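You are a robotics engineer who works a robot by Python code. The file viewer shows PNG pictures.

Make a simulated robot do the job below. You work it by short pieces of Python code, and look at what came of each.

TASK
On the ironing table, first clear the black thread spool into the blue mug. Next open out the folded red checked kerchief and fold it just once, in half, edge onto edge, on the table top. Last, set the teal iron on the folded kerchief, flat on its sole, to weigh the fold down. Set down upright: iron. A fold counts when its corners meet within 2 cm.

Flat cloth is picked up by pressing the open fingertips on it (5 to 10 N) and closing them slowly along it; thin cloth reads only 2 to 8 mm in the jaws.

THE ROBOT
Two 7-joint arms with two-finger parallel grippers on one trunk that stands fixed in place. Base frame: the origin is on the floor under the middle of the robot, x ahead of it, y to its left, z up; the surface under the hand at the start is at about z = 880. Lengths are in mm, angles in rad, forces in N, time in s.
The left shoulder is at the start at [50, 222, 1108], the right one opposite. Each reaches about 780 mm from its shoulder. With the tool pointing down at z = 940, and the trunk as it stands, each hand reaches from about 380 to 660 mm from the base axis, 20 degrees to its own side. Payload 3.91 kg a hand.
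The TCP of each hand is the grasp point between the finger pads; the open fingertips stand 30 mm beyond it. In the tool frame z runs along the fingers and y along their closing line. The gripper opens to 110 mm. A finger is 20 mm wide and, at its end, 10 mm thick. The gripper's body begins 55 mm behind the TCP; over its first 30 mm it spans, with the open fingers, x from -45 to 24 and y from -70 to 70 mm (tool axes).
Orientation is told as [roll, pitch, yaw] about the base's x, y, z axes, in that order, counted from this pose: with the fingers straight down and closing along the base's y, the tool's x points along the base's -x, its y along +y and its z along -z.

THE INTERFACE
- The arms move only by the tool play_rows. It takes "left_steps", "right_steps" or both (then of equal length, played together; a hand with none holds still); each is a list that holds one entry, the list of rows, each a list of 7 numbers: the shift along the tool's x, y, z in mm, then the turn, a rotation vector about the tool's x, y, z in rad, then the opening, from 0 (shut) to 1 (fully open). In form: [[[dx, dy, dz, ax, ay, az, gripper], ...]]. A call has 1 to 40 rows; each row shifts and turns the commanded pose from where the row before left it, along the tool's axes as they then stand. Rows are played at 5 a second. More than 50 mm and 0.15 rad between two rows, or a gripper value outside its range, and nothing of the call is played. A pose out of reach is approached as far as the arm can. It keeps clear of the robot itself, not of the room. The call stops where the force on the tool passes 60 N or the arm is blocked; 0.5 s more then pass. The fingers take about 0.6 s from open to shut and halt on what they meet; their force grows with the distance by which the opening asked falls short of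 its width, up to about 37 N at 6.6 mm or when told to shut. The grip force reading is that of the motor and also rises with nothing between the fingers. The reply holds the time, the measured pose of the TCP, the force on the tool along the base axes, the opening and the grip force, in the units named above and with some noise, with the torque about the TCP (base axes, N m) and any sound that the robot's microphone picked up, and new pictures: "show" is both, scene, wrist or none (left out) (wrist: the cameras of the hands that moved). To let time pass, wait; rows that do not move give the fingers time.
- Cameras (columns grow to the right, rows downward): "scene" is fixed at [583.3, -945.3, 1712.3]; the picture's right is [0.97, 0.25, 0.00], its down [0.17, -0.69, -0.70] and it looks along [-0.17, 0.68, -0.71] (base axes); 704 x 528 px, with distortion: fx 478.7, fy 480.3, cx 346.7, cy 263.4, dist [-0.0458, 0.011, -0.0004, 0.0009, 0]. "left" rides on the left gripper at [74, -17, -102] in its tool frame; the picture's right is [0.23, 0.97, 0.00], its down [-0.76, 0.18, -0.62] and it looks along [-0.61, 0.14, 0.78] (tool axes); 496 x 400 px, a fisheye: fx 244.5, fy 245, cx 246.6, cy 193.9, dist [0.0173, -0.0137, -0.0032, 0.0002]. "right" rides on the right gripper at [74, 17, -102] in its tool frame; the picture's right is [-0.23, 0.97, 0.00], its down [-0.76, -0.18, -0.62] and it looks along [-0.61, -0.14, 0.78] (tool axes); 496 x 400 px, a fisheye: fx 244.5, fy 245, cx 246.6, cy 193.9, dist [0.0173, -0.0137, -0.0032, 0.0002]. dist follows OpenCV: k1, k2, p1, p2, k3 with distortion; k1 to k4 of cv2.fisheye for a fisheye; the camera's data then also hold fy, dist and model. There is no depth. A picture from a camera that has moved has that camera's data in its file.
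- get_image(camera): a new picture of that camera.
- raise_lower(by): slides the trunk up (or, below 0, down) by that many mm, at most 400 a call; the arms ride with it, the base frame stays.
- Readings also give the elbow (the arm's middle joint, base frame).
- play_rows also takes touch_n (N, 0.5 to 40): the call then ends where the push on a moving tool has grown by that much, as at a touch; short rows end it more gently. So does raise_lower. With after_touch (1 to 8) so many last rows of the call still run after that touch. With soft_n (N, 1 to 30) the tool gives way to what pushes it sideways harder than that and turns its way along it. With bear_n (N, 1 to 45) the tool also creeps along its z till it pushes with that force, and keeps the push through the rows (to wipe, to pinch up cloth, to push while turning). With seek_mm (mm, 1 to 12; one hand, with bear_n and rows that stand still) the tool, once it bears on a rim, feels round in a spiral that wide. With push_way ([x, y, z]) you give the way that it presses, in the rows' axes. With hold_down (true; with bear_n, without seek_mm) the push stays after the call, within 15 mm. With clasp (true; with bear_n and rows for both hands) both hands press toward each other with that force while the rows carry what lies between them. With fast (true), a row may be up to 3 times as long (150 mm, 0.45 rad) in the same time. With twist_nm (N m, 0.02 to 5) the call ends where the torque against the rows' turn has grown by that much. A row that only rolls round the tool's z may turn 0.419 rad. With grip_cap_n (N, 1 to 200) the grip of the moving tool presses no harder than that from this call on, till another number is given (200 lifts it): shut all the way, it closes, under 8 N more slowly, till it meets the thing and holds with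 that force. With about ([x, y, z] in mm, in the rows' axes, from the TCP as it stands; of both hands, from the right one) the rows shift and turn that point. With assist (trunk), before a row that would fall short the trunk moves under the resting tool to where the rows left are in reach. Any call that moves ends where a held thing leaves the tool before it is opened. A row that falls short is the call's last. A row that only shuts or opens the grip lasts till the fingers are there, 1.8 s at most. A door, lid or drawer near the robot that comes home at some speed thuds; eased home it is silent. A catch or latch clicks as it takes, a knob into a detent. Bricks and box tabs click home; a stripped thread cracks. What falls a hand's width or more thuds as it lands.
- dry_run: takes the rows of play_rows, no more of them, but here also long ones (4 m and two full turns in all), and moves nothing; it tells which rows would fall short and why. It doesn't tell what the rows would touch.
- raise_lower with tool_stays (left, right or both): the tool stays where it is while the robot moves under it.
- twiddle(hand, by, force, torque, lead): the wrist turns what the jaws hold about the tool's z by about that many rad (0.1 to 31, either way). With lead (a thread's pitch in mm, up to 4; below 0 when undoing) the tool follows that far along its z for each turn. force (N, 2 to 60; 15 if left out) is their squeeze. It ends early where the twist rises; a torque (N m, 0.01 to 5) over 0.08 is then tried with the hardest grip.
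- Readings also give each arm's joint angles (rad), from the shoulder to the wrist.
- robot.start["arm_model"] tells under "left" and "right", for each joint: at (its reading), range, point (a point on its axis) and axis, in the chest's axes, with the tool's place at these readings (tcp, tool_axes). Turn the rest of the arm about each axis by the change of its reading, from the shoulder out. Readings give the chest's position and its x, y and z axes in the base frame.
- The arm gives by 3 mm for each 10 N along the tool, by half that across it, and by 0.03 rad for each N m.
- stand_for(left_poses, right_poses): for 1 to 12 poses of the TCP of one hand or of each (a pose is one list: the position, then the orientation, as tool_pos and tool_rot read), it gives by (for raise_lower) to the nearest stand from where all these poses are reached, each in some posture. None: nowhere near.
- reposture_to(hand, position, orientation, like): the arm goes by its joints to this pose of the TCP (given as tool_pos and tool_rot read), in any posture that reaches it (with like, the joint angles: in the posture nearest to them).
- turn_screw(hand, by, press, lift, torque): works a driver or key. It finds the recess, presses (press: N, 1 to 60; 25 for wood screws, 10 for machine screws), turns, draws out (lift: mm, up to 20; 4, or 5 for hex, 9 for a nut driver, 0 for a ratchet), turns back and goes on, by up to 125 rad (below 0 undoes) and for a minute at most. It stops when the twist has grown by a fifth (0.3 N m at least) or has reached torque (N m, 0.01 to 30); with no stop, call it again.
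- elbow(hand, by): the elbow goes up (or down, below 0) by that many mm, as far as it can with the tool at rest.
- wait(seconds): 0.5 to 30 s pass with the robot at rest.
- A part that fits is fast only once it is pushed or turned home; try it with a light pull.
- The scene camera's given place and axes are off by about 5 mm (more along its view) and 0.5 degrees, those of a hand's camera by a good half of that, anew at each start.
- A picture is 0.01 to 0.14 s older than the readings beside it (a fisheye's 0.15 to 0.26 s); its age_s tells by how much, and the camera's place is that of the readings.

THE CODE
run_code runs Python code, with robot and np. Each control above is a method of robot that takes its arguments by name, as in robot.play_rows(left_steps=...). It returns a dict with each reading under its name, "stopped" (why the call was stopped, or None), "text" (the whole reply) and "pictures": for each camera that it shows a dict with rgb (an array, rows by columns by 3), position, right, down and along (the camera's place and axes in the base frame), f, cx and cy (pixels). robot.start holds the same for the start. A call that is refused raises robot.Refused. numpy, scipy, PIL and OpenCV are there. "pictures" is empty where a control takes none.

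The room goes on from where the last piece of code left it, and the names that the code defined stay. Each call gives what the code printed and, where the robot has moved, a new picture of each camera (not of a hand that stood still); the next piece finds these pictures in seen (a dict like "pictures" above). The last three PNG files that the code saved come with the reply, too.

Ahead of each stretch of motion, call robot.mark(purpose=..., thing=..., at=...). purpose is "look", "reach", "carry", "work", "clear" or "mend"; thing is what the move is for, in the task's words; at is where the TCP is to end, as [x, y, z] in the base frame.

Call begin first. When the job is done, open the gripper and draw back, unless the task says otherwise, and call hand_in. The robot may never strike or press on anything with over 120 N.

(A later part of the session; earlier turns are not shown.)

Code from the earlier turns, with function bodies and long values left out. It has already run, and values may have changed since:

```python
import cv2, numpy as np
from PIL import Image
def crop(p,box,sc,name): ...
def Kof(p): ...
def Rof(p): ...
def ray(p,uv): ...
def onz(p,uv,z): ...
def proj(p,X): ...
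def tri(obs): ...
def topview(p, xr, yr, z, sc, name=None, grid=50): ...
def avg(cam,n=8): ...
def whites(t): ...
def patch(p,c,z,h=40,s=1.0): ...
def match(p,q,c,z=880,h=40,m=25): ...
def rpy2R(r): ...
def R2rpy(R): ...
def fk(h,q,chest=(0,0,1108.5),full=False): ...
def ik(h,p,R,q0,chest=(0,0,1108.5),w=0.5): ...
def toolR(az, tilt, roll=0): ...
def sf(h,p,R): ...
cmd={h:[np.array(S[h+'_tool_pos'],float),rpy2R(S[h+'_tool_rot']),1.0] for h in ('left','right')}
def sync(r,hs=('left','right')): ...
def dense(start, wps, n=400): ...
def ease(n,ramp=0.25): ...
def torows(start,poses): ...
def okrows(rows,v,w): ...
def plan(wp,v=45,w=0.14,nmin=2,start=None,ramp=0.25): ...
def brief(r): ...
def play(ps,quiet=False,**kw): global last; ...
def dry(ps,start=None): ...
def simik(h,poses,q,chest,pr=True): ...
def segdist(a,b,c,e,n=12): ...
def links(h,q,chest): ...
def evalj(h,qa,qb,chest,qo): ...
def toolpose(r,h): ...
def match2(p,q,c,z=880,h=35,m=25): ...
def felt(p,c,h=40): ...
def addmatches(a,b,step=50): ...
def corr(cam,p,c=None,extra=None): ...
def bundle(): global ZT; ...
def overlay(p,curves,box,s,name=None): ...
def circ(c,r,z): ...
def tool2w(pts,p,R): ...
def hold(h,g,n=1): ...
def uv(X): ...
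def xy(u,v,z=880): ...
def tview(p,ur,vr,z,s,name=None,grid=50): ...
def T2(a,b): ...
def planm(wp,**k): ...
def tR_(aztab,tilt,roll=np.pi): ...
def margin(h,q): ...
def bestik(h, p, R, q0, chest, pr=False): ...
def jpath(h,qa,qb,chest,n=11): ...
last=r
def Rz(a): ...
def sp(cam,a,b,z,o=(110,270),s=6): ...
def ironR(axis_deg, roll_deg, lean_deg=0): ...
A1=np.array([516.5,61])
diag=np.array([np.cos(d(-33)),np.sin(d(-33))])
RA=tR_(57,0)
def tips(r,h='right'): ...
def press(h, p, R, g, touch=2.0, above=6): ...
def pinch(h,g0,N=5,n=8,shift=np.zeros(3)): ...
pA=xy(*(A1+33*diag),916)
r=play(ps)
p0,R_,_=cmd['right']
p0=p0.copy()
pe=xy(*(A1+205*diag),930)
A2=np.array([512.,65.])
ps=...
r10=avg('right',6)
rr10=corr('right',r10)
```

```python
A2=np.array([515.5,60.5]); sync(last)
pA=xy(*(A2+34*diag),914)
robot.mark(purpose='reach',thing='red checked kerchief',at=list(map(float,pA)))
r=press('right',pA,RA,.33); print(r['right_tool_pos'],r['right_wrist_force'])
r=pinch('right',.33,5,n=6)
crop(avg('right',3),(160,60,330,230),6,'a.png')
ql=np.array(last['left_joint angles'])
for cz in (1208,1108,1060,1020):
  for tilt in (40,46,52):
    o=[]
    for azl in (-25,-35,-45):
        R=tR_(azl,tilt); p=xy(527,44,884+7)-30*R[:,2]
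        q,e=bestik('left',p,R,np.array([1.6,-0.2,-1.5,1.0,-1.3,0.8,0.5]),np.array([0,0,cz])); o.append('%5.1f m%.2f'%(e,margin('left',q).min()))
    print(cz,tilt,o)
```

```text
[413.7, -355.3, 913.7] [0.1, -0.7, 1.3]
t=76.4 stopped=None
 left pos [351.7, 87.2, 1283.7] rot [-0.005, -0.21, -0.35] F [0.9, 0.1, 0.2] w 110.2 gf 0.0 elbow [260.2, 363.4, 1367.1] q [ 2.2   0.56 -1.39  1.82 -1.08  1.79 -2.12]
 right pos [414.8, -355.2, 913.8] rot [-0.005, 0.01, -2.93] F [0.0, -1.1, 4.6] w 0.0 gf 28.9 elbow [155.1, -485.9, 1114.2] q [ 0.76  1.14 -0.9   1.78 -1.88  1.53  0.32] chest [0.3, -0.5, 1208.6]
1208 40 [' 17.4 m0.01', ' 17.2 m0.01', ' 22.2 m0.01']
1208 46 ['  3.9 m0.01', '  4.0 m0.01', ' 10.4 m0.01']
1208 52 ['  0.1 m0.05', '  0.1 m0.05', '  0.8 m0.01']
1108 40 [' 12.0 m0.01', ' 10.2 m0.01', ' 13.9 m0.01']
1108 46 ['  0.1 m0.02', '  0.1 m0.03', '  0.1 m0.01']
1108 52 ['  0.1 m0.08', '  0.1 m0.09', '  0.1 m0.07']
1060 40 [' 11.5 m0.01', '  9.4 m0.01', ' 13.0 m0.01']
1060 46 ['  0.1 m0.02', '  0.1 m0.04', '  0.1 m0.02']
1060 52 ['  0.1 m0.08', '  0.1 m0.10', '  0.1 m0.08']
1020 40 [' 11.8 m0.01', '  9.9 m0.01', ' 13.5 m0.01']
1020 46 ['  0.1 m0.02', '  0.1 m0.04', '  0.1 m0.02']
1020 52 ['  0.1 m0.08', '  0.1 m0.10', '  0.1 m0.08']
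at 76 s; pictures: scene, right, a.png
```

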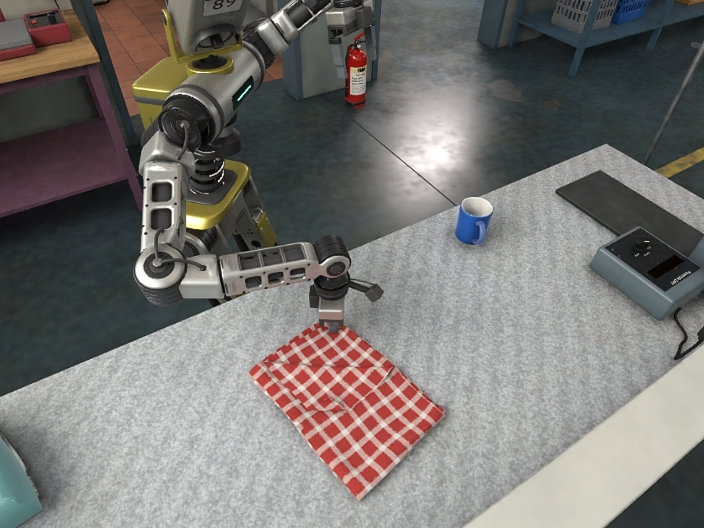

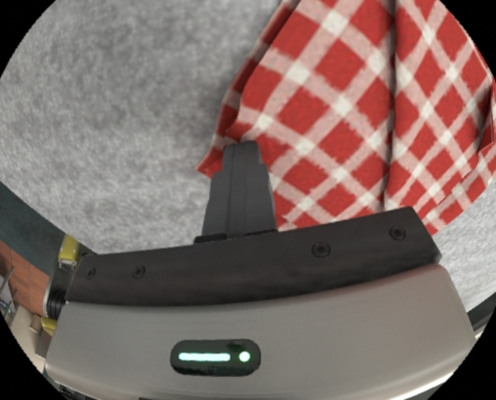

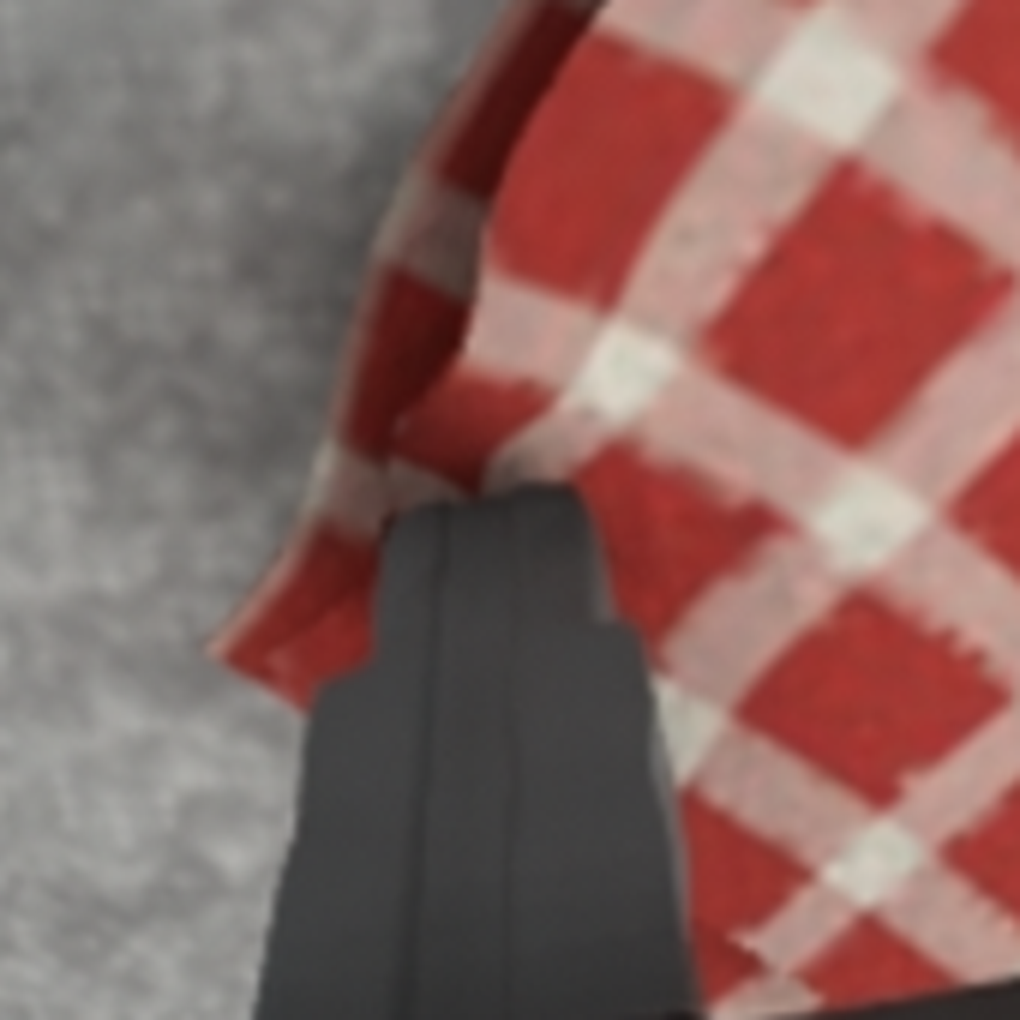

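```python
p0,R_,_=cmd['right']; p0=p0.copy()
robot.mark(purpose='mend',thing='red checked kerchief',at=list(map(float,p0+[0,0,25])))
play(plan({'right':[(p0+xy(*(6*diag),28),R_,0)]},v=14))
r11=avg('right',5); rr11=corr('right',r11); crop(r11,(130,20,380,240),4,'a.png'); tview(rr11,(470,640),(-60,110),884,6,'b.png',10)
```

```text
t=77.4 stopped=None
 left pos [351.8, 87.1, 1283.8] rot [-0.005, -0.21, -0.35] F [0.6, 0.6, -0.8] w 110.2 gf 0.0 elbow [260.2, 363.4, 1367.1] q [ 2.2   0.56 -1.39  1.82 -1.08  1.79 -2.12]
 right pos [414.7, -361.8, 938.1] rot [-0.006, 0.008, -2.931] F [-0.7, 0.0, 0.1] w 0.0 gf 29.0 elbow [155.8, -491.4, 1124.7] q [ 0.8   1.16 -0.88  1.79 -1.85  1.59  0.31] chest [0.3, -0.6, 1208.6]
at 77 s; pictures: scene, right, a.png, b.png
```

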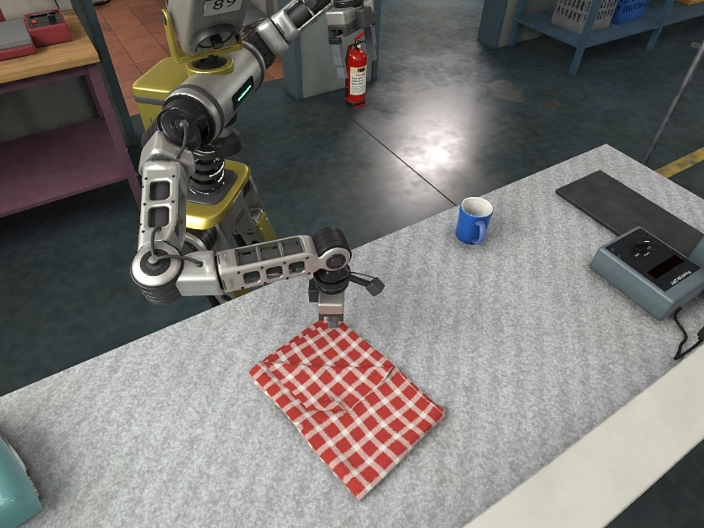

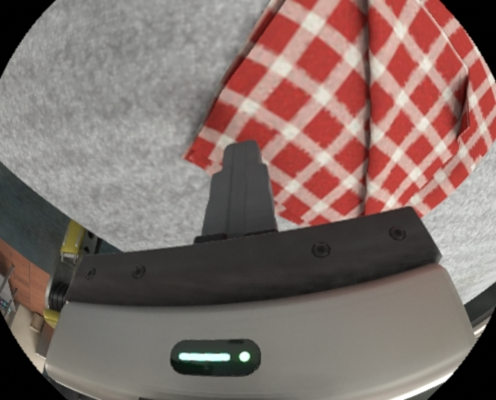

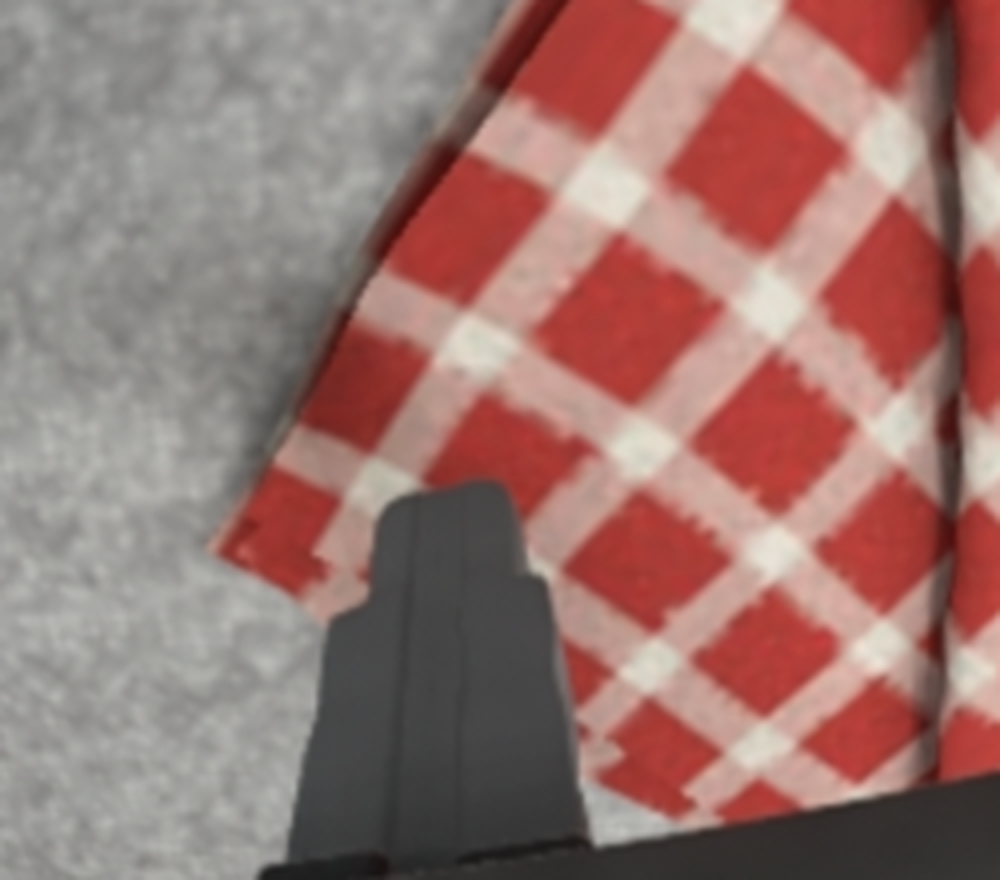

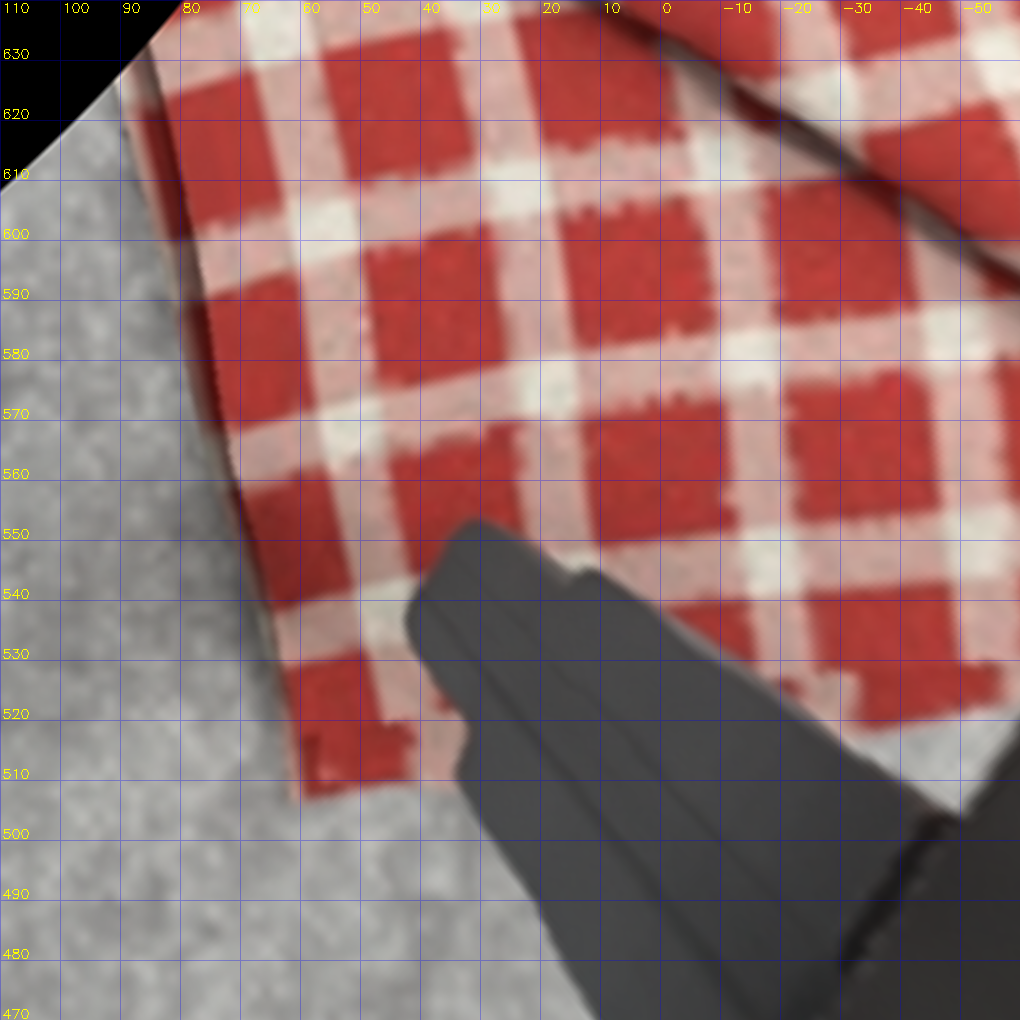

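```python
A2=np.array([517,61.]); sync(last)
pA=xy(*(A2+43*diag),914); p0=cmd['right'][0].copy()
robot.mark(purpose='mend',thing='red checked kerchief',at=list(map(float,pA)))
play({'right':[(p0+(pA+[0,0,16]-p0)*k,RA,g) for k,g in ((.3,.25),(.7,.48),(1,.48))]},quiet=True)
r=press('right',pA,RA,.48); print(r['right_tool_pos'],r['right_wrist_force'],r['right_width'])
r=pinch('right',.48,7,n=12)
crop(avg('right',3),(160,60,330,230),6,'a.png')
```

```text
[417.2, -365.1, 913.7] [-0.2, 0.7, 1.1] 52.6
t=89.2 stopped=None
 left pos [351.7, 87.6, 1283.2] rot [-0.005, -0.211, -0.35] F [0.5, 0.6, 0.0] w 110.2 gf 0.0 elbow [260.2, 363.4, 1367.1] q [ 2.2   0.56 -1.39  1.82 -1.08  1.79 -2.12]
 right pos [417.3, -363.9, 912.8] rot [0.0, 0.002, -2.933] F [-0.7, 0.7, 8.3] w 0.6 gf 2.1 elbow [156.9, -488.7, 1118.3] q [ 0.77  1.14 -0.9   1.74 -1.89  1.54  0.29] chest [-1.4, 1.5, 1207.8]
at 89 s; pictures: scene, right, a.png
```

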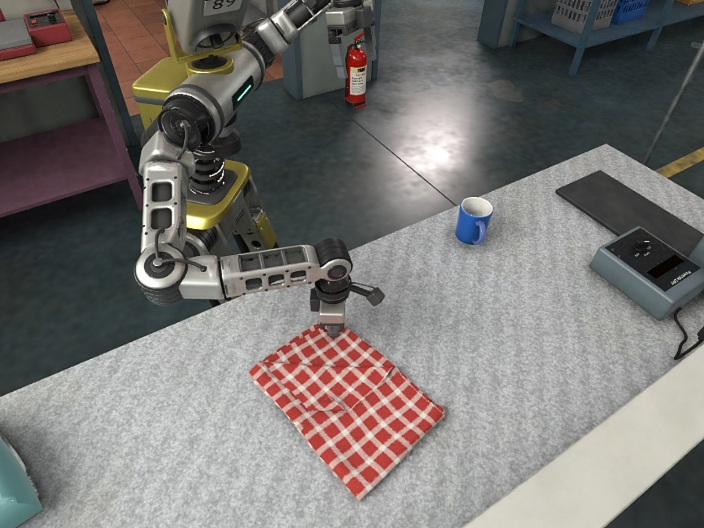

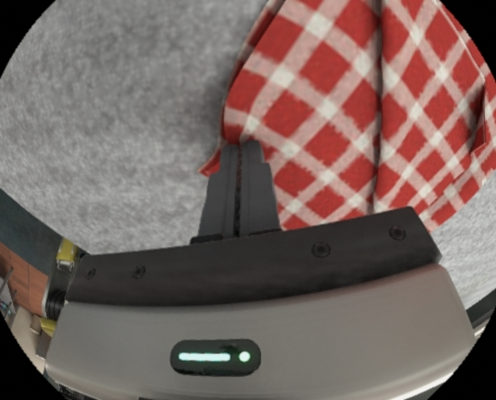

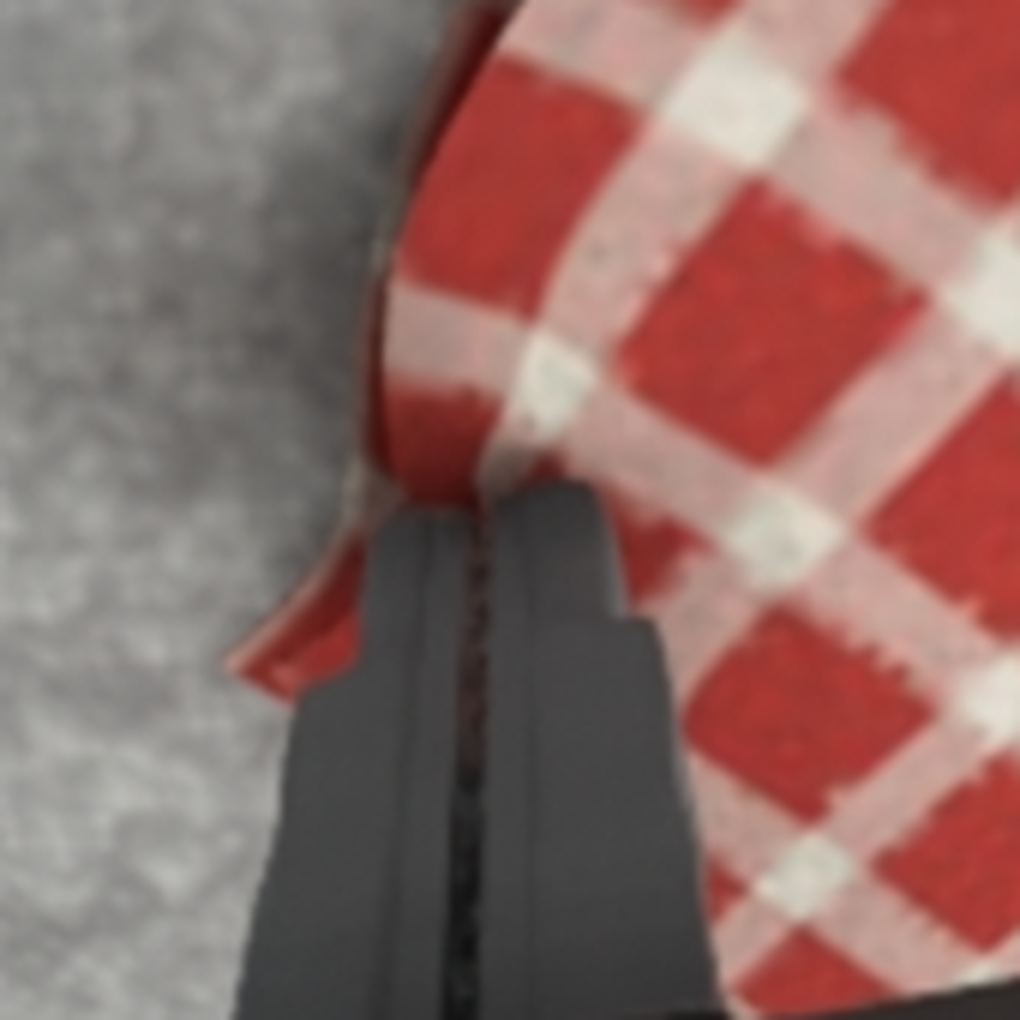

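```python
p0,R_,_=cmd['right']; p0=p0.copy()
robot.mark(purpose='work',thing='red checked kerchief',at=list(map(float,p0+xy(*(20*diag),45))))
play(plan({'right':[(p0+[0,0,10],R_,0),(p0+xy(*(20*diag),45),R_,0)]},v=12))
r11=avg('right',5); rr11=corr('right',r11); crop(r11,(130,20,380,240),4,'a.png'); crop(avg('scene',4),(240,280,400,400),7,'b.png')
```

```text
t=90.3 stopped=stopped in row 4 (right hand): the held thing left the tool; the commanded pose is now the measured one
 left pos [352.3, 87.3, 1284.3] rot [-0.005, -0.21, -0.35] F [0.7, 0.4, -0.6] w 110.2 gf 0.0 elbow [260.2, 363.4, 1367.1] q [ 2.2   0.56 -1.39  1.82 -1.08  1.79 -2.12]
 right pos [418.7, -364.8, 926.0] rot [0.0, -0.003, -2.933] F [0.6, 0.2, 1.0] w 0.2 gf 0.1 elbow [159.6, -487.8, 1122.8] q [ 0.79  1.14 -0.89  1.75 -1.87  1.58  0.29] chest [-0.9, -1.0, 1207.4]
at 90 s; pictures: scene, right, a.png, b.png
```

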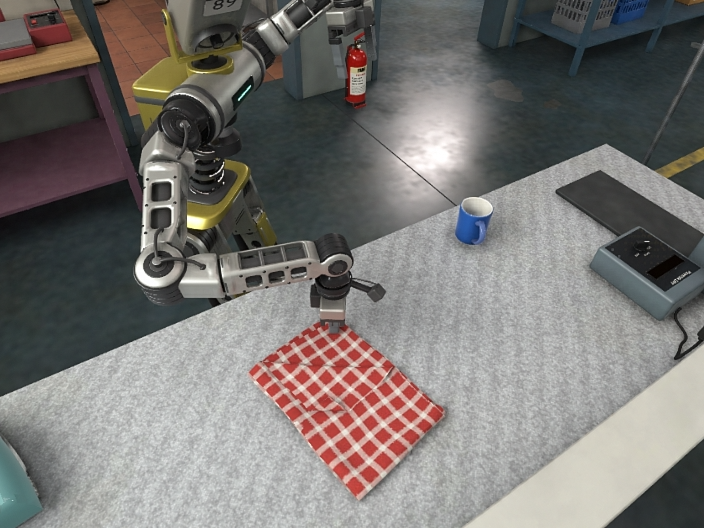

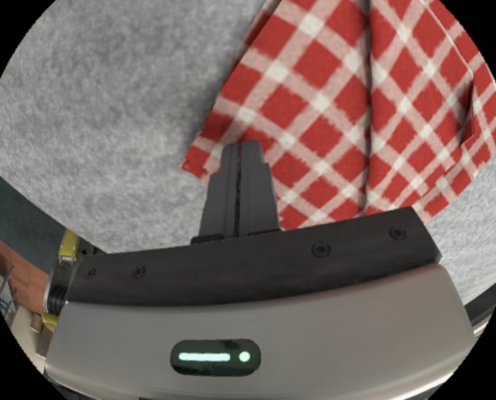

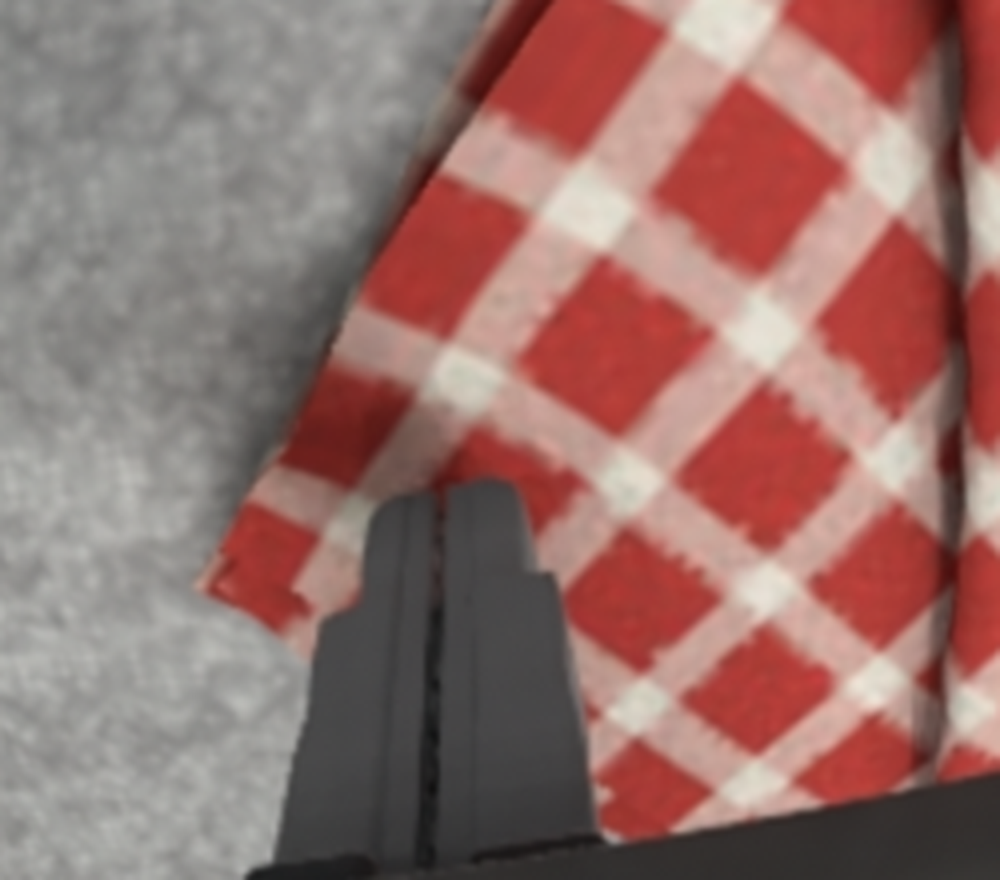

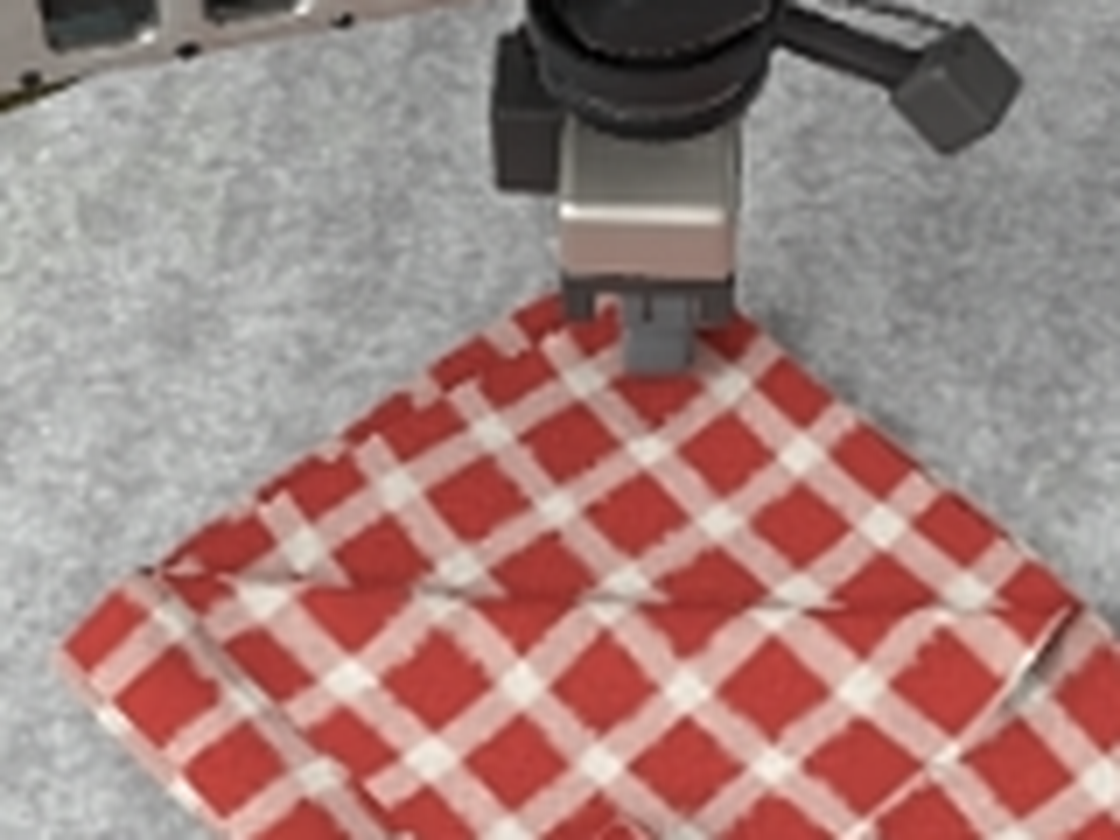

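```python
def camat(p,R,ref=None,refpose=None):
    ref=r11; rp,rR=toolpose(last,'right'); q=dict(ref); T=R@rR.T
    q['position']=p+T@(ref['position']-rp)
    for k in ('right','down','along'): q[k]=T@ref[k]
    return corr('right',q)
for nm,p,rot,pts in (('ok',[414.5,-355.6,915.1],[-0.006,0.003,-2.93],[(590,420),(865,575),(825,135),(905,910)]),
               ('fail1',[414.8,-355.2,913.8],[-0.005,0.01,-2.93],[(625,372),(868,520),(828,85),(870,860)]),
               ('fail2',[417.3,-363.9,912.8],[0,0.002,-2.933],[(550,385),(785,540),(735,100),(810,875)])):
    c=camat(np.array(p),rpy2R(rot)); print(nm,np.round(uv(p),1),[tuple(np.round(sp(c,a,b,885,(160,60),6),0)) for a,b in pts])
tview(rr11,(470,640),(-60,110),884,6,'b.png',10)
```

```text
ok [544.5  42.1] [(np.float64(562.0), np.float64(47.0)), (np.float64(571.0), np.float64(14.0)), (np.float64(598.0), np.float64(52.0)), (np.float64(545.0), np.float64(-28.0))]
fail1 [544.4  42.6] [(np.float64(569.0), np.float64(49.0)), (np.float64(575.0), np.float64(20.0)), (np.float64(601.0), np.float64(57.0)), (np.float64(547.0), np.float64(-16.0))]
fail2 [552.4  38.2] [(np.float64(571.0), np.float64(49.0)), (np.float64(576.0), np.float64(20.0)), (np.float64(602.0), np.float64(57.0)), (np.float64(549.0), np.float64(-17.0))]
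at 90 s; pictures: b.png
```

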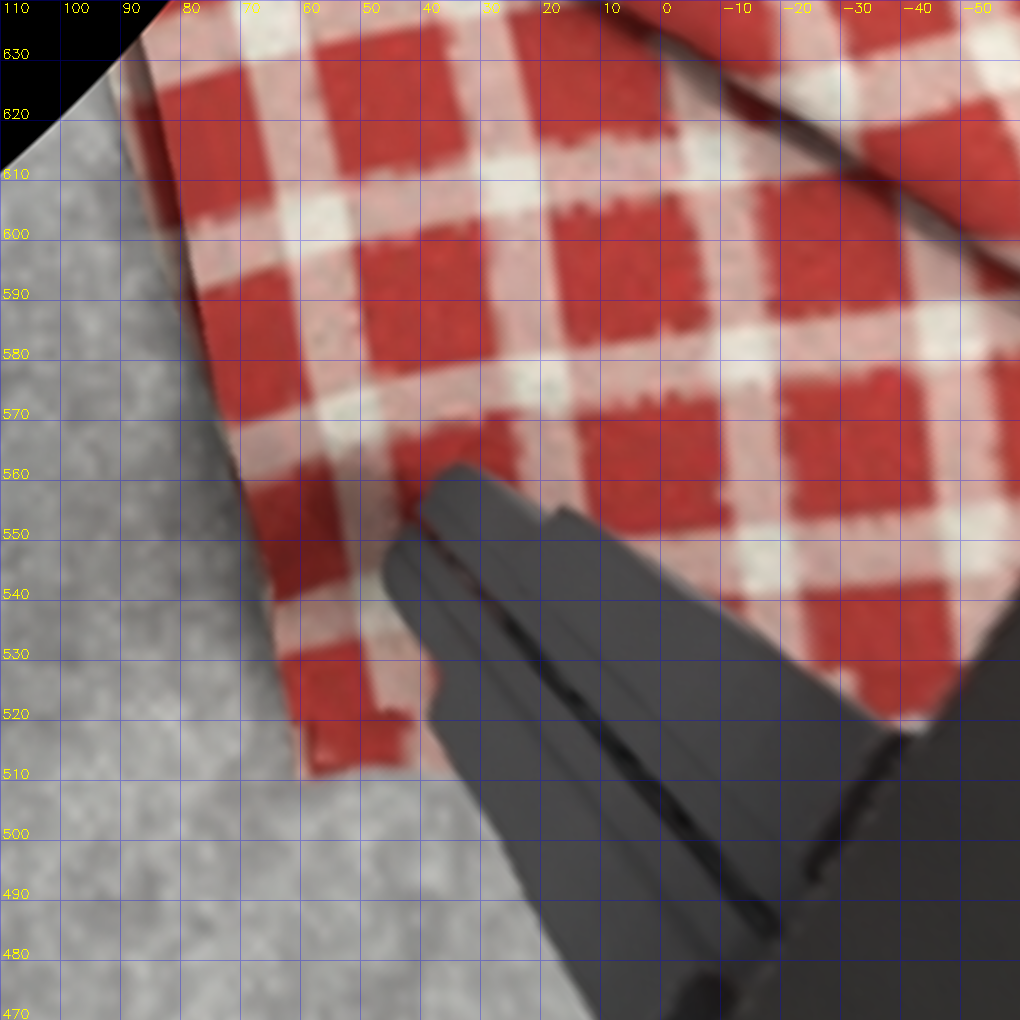

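```python
def pinch2(h,g0,N=5,n=10,shift=np.zeros(3),rest=1,**kw):
    p,R,_=cmd[h]; p=p.copy(); poses=[(p,R,g0)]*2
    for g in np.linspace(g0,0,n+1)[1:]: poses+=[(p+shift*(1-g/g0),R,g)]*(1+rest)
    poses+=[(p+shift,R,0)]
    r=play({h:poses},bear_n=N,grip_cap_n=200,**kw); sync(r,[h]); return r
A2=np.array([520,61.]); sync(last); g0=.41
pA=xy(*(A2+(13+22.5)*diag),914); p0=cmd['right'][0].copy()
robot.mark(purpose='mend',thing='red checked kerchief',at=list(map(float,pA+xy(*(22*diag),0))))
play({'right':[(p0+(pA+[0,0,16]-p0)*k,RA,g) for k,g in ((.4,.25),(.8,g0),(1,g0))]},quiet=True)
r=press('right',pA,RA,g0); print(r['right_tool_pos'],r['right_wrist_force'],r['right_width'])
i0=avg('right',2)
r=pinch2('right',g0,5,n=11,shift=xy(*(22*diag),0))
i1=avg('right',3)
Image.fromarray(np.hstack([i0['rgb'][60:230,160:330],i1['rgb'][60:230,160:330]])).resize((1530,765),Image.LANCZOS).save('a.png')
```

```text
[417.2, -359.9, 913.8] [0.0, -1.1, 0.8] 45.1
t=99.0 stopped=None
 left pos [351.9, 87.8, 1284.2] rot [-0.005, -0.21, -0.35] F [-0.1, -0.6, -0.6] w 110.2 gf 0.1 elbow [260.2, 363.4, 1367.1] q [ 2.2   0.56 -1.39  1.82 -1.08  1.79 -2.12]
 right pos [422.2, -381.0, 915.1] rot [-0.003, 0.006, -2.929] F [-0.4, 1.7, 3.5] w 2.5 gf 36.7 elbow [153.8, -487.1, 1120.9] q [ 0.77  1.15 -0.89  1.7  -1.87  1.53  0.23] chest [-1.2, -0.6, 1207.4]
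at 99 s; pictures: scene, right, a.png
```

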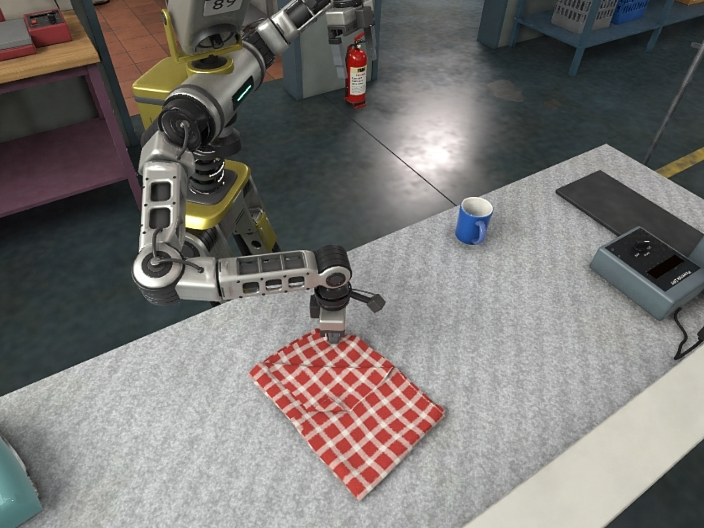

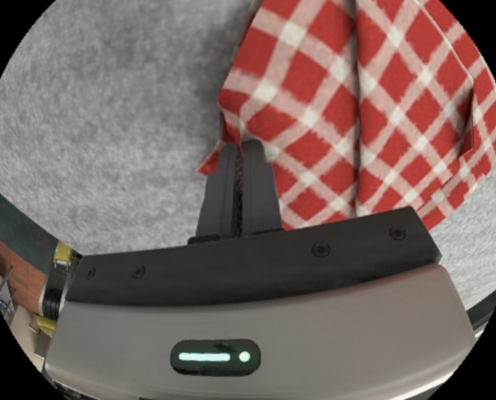

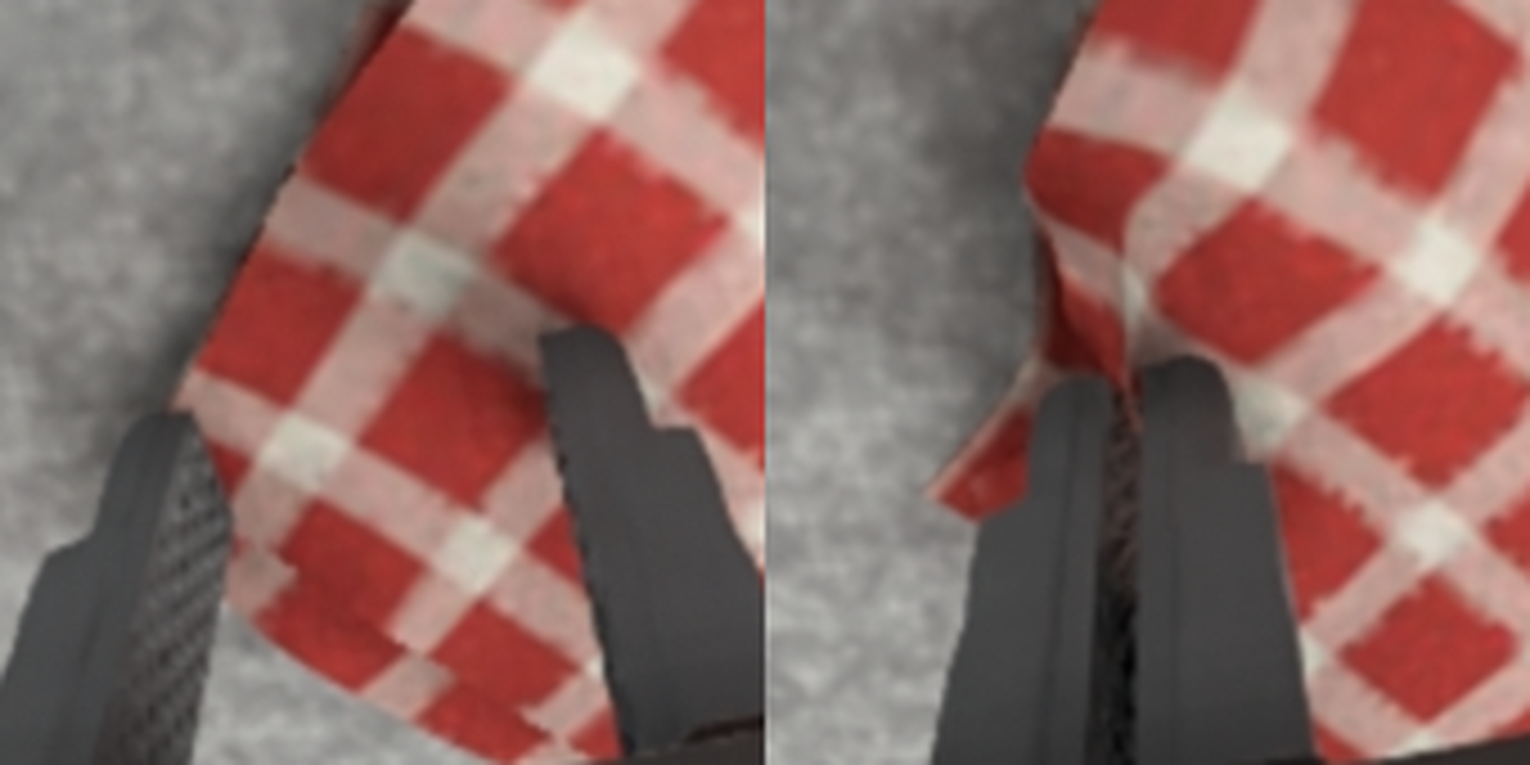

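```python
p0,R_,_=cmd['right']; p0=p0.copy()
robot.mark(purpose='work',thing='red checked kerchief',at=list(map(float,p0+xy(*(25*diag),60))))
play(plan({'right':[(p0+[0,0,14],R_,0),(p0+xy(*(25*diag),60),R_,0)]},v=14))
r11=avg('right',5); rr11=corr('right',r11); crop(r11,(100,20,380,240),4,'a.png'); crop(avg('scene',4),(240,280,400,400),7,'b.png')
```

```text
t=100.9 stopped=None
 left pos [352.2, 87.3, 1284.1] rot [-0.005, -0.21, -0.35] F [-0.2, -0.5, 0.0] w 110.2 gf 0.1 elbow [260.2, 363.4, 1367.1] q [ 2.2   0.56 -1.39  1.82 -1.08  1.79 -2.12]
 right pos [428.4, -406.5, 970.9] rot [-0.002, 0.003, -2.928] F [-0.4, -0.8, 0.6] w 2.8 gf 36.9 elbow [152.0, -497.0, 1137.5] q [ 0.87  1.2  -0.84  1.67 -1.8   1.66  0.16] chest [-0.9, -1.0, 1207.4]
at 101 s; pictures: scene, right, a.png, b.png
```

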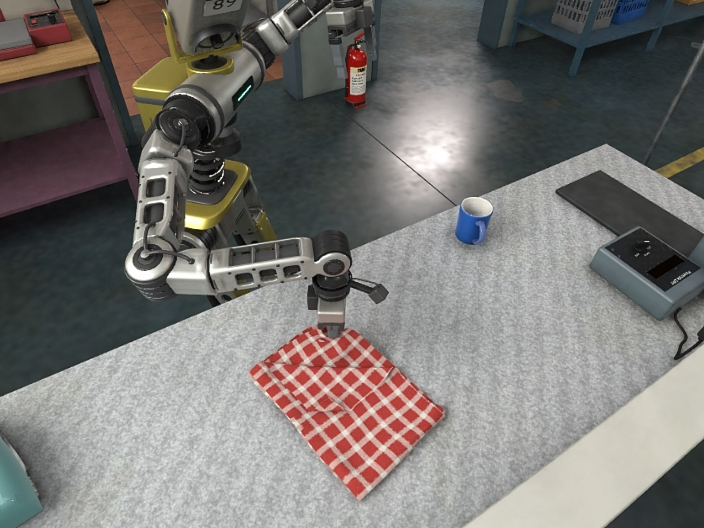

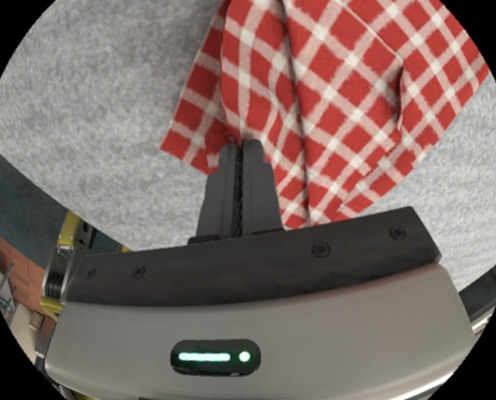

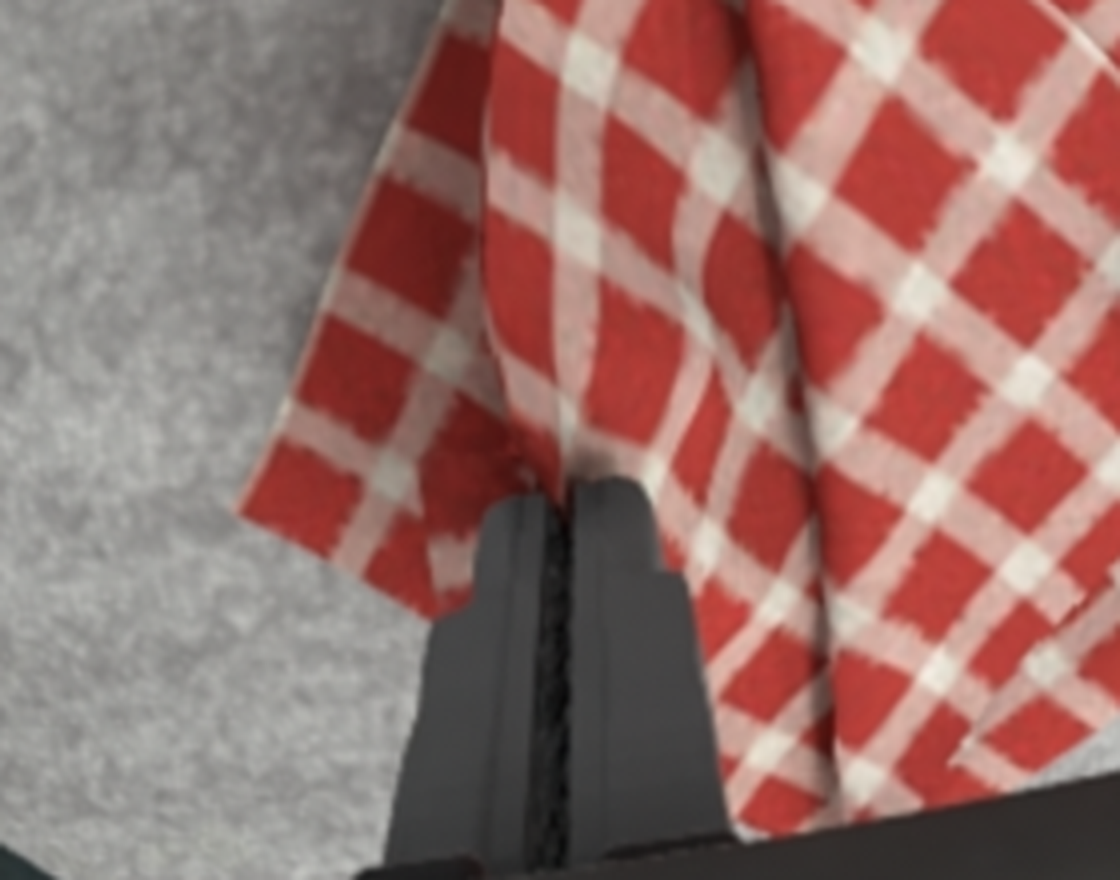

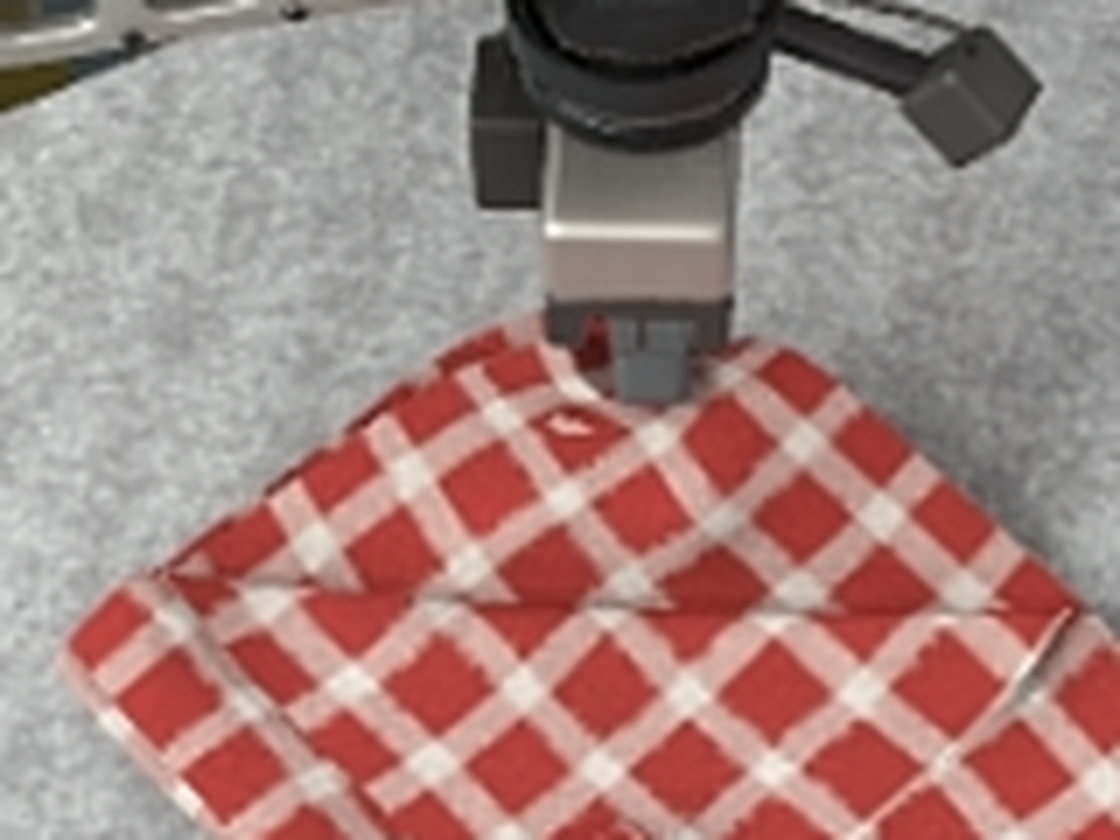

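```python
sc12=corr('scene',avg('scene',8))
tview(sc12,(470,890),(-190,150),886,2.8,'a.png',50)
tview(corr('right',avg('right',6)),(480,760),(-170,110),886,4,'b.png',20)
```

```text
at 101 s; pictures: a.png, b.png
```

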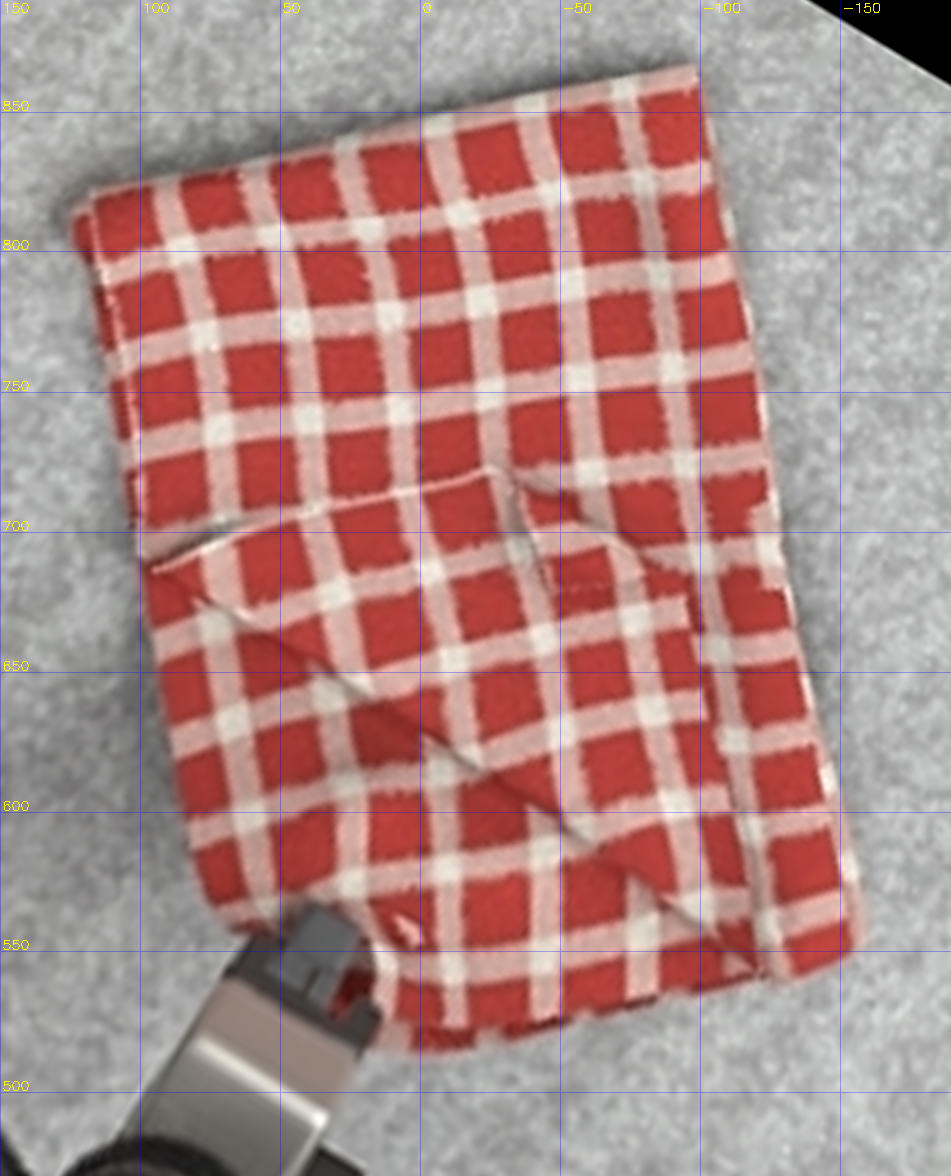

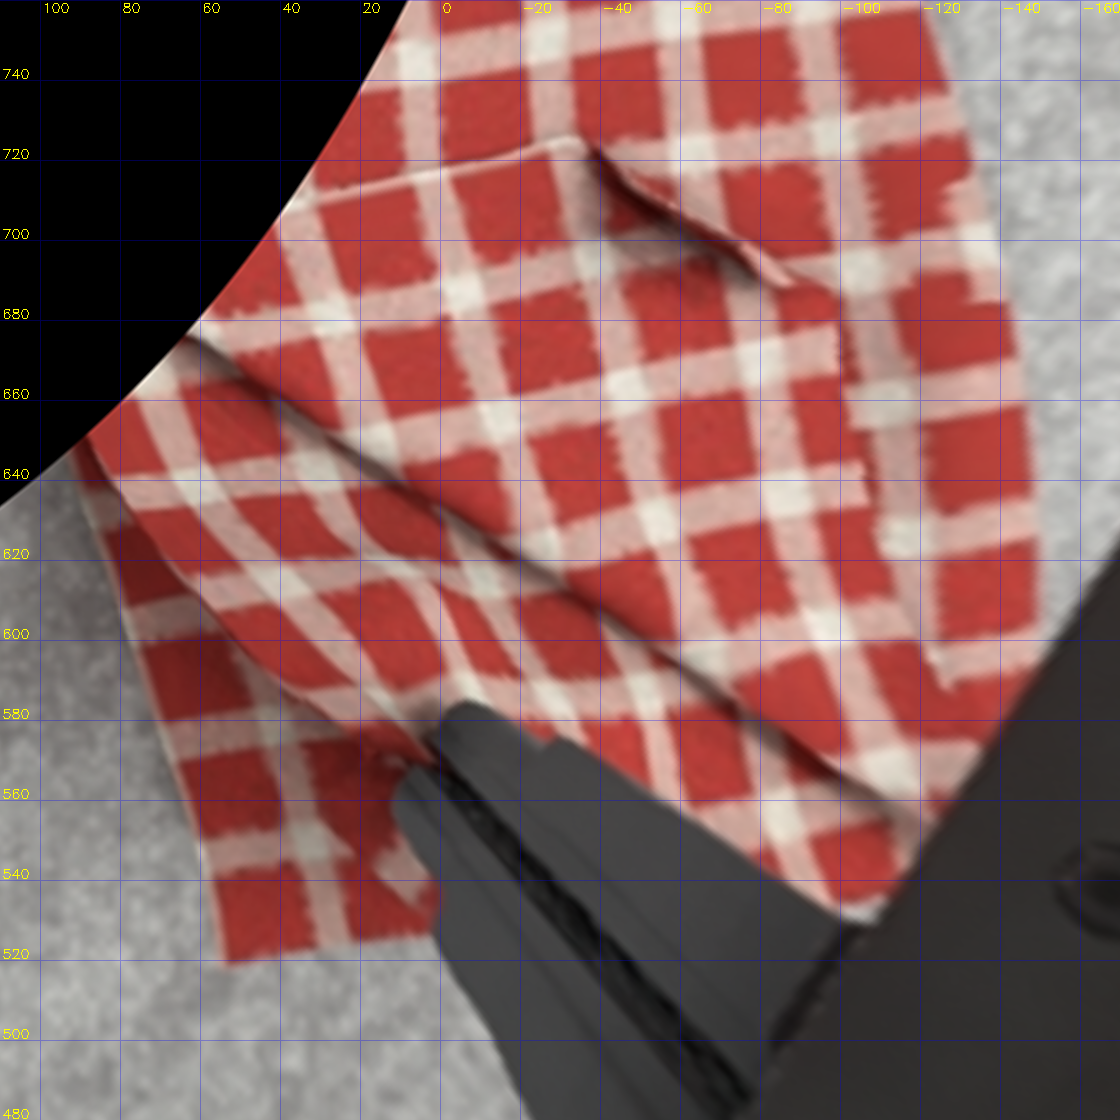

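```python
sync(last); p0,R_,_=cmd['right']; p0=p0.copy(); nf=np.array([0.70,-0.715])
pe=xy(622,-28,936)
robot.mark(purpose='work',thing='red checked kerchief',at=list(map(float,pe)))
play(plan({'right':[(xy(612,-14,960),R_,0),(pe,R_,0)]},v=15),quiet=True)
A4=np.array([519,54.])
robot.mark(purpose='reach',thing='red checked kerchief',at=list(map(float,xy(*(A4+35*diag),912))))
ps=plan({'right':[(pe+xy(*(30*nf),8),RA,.36),(pe+xy(*(25*nf),45),RA,.41),(xy(*(A4+55*diag),975),RA,.41),(xy(*(A4+35*diag),950),RA,.41)]},v=30,start={'right':[pe,R_,.3]})
ps['right']=[(pe,R_,.3)]+ps['right']; play(ps)
r12=avg('right',6); rr12=corr('right',r12); tview(rr12,(480,760),(-170,110),883,4,'b.png',20)
```

```text
t=105.7 stopped=None
 left pos [352.2, 87.3, 1284.1] rot [-0.005, -0.21, -0.35] F [-0.3, 0.7, -0.3] w 110.2 gf 0.2 elbow [260.2, 363.4, 1367.1] q [ 2.2   0.56 -1.39  1.82 -1.08  1.79 -2.12]
 right pos [409.7, -363.0, 949.1] rot [0.001, 0.001, -2.937] F [-0.8, 0.0, 0.3] w 44.6 gf 0.1 elbow [153.2, -492.3, 1133.1] q [ 0.8   1.18 -0.85  1.82 -1.83  1.62  0.32] chest [-0.9, -1.0, 1207.4]
at 106 s; pictures: scene, right, b.png
```

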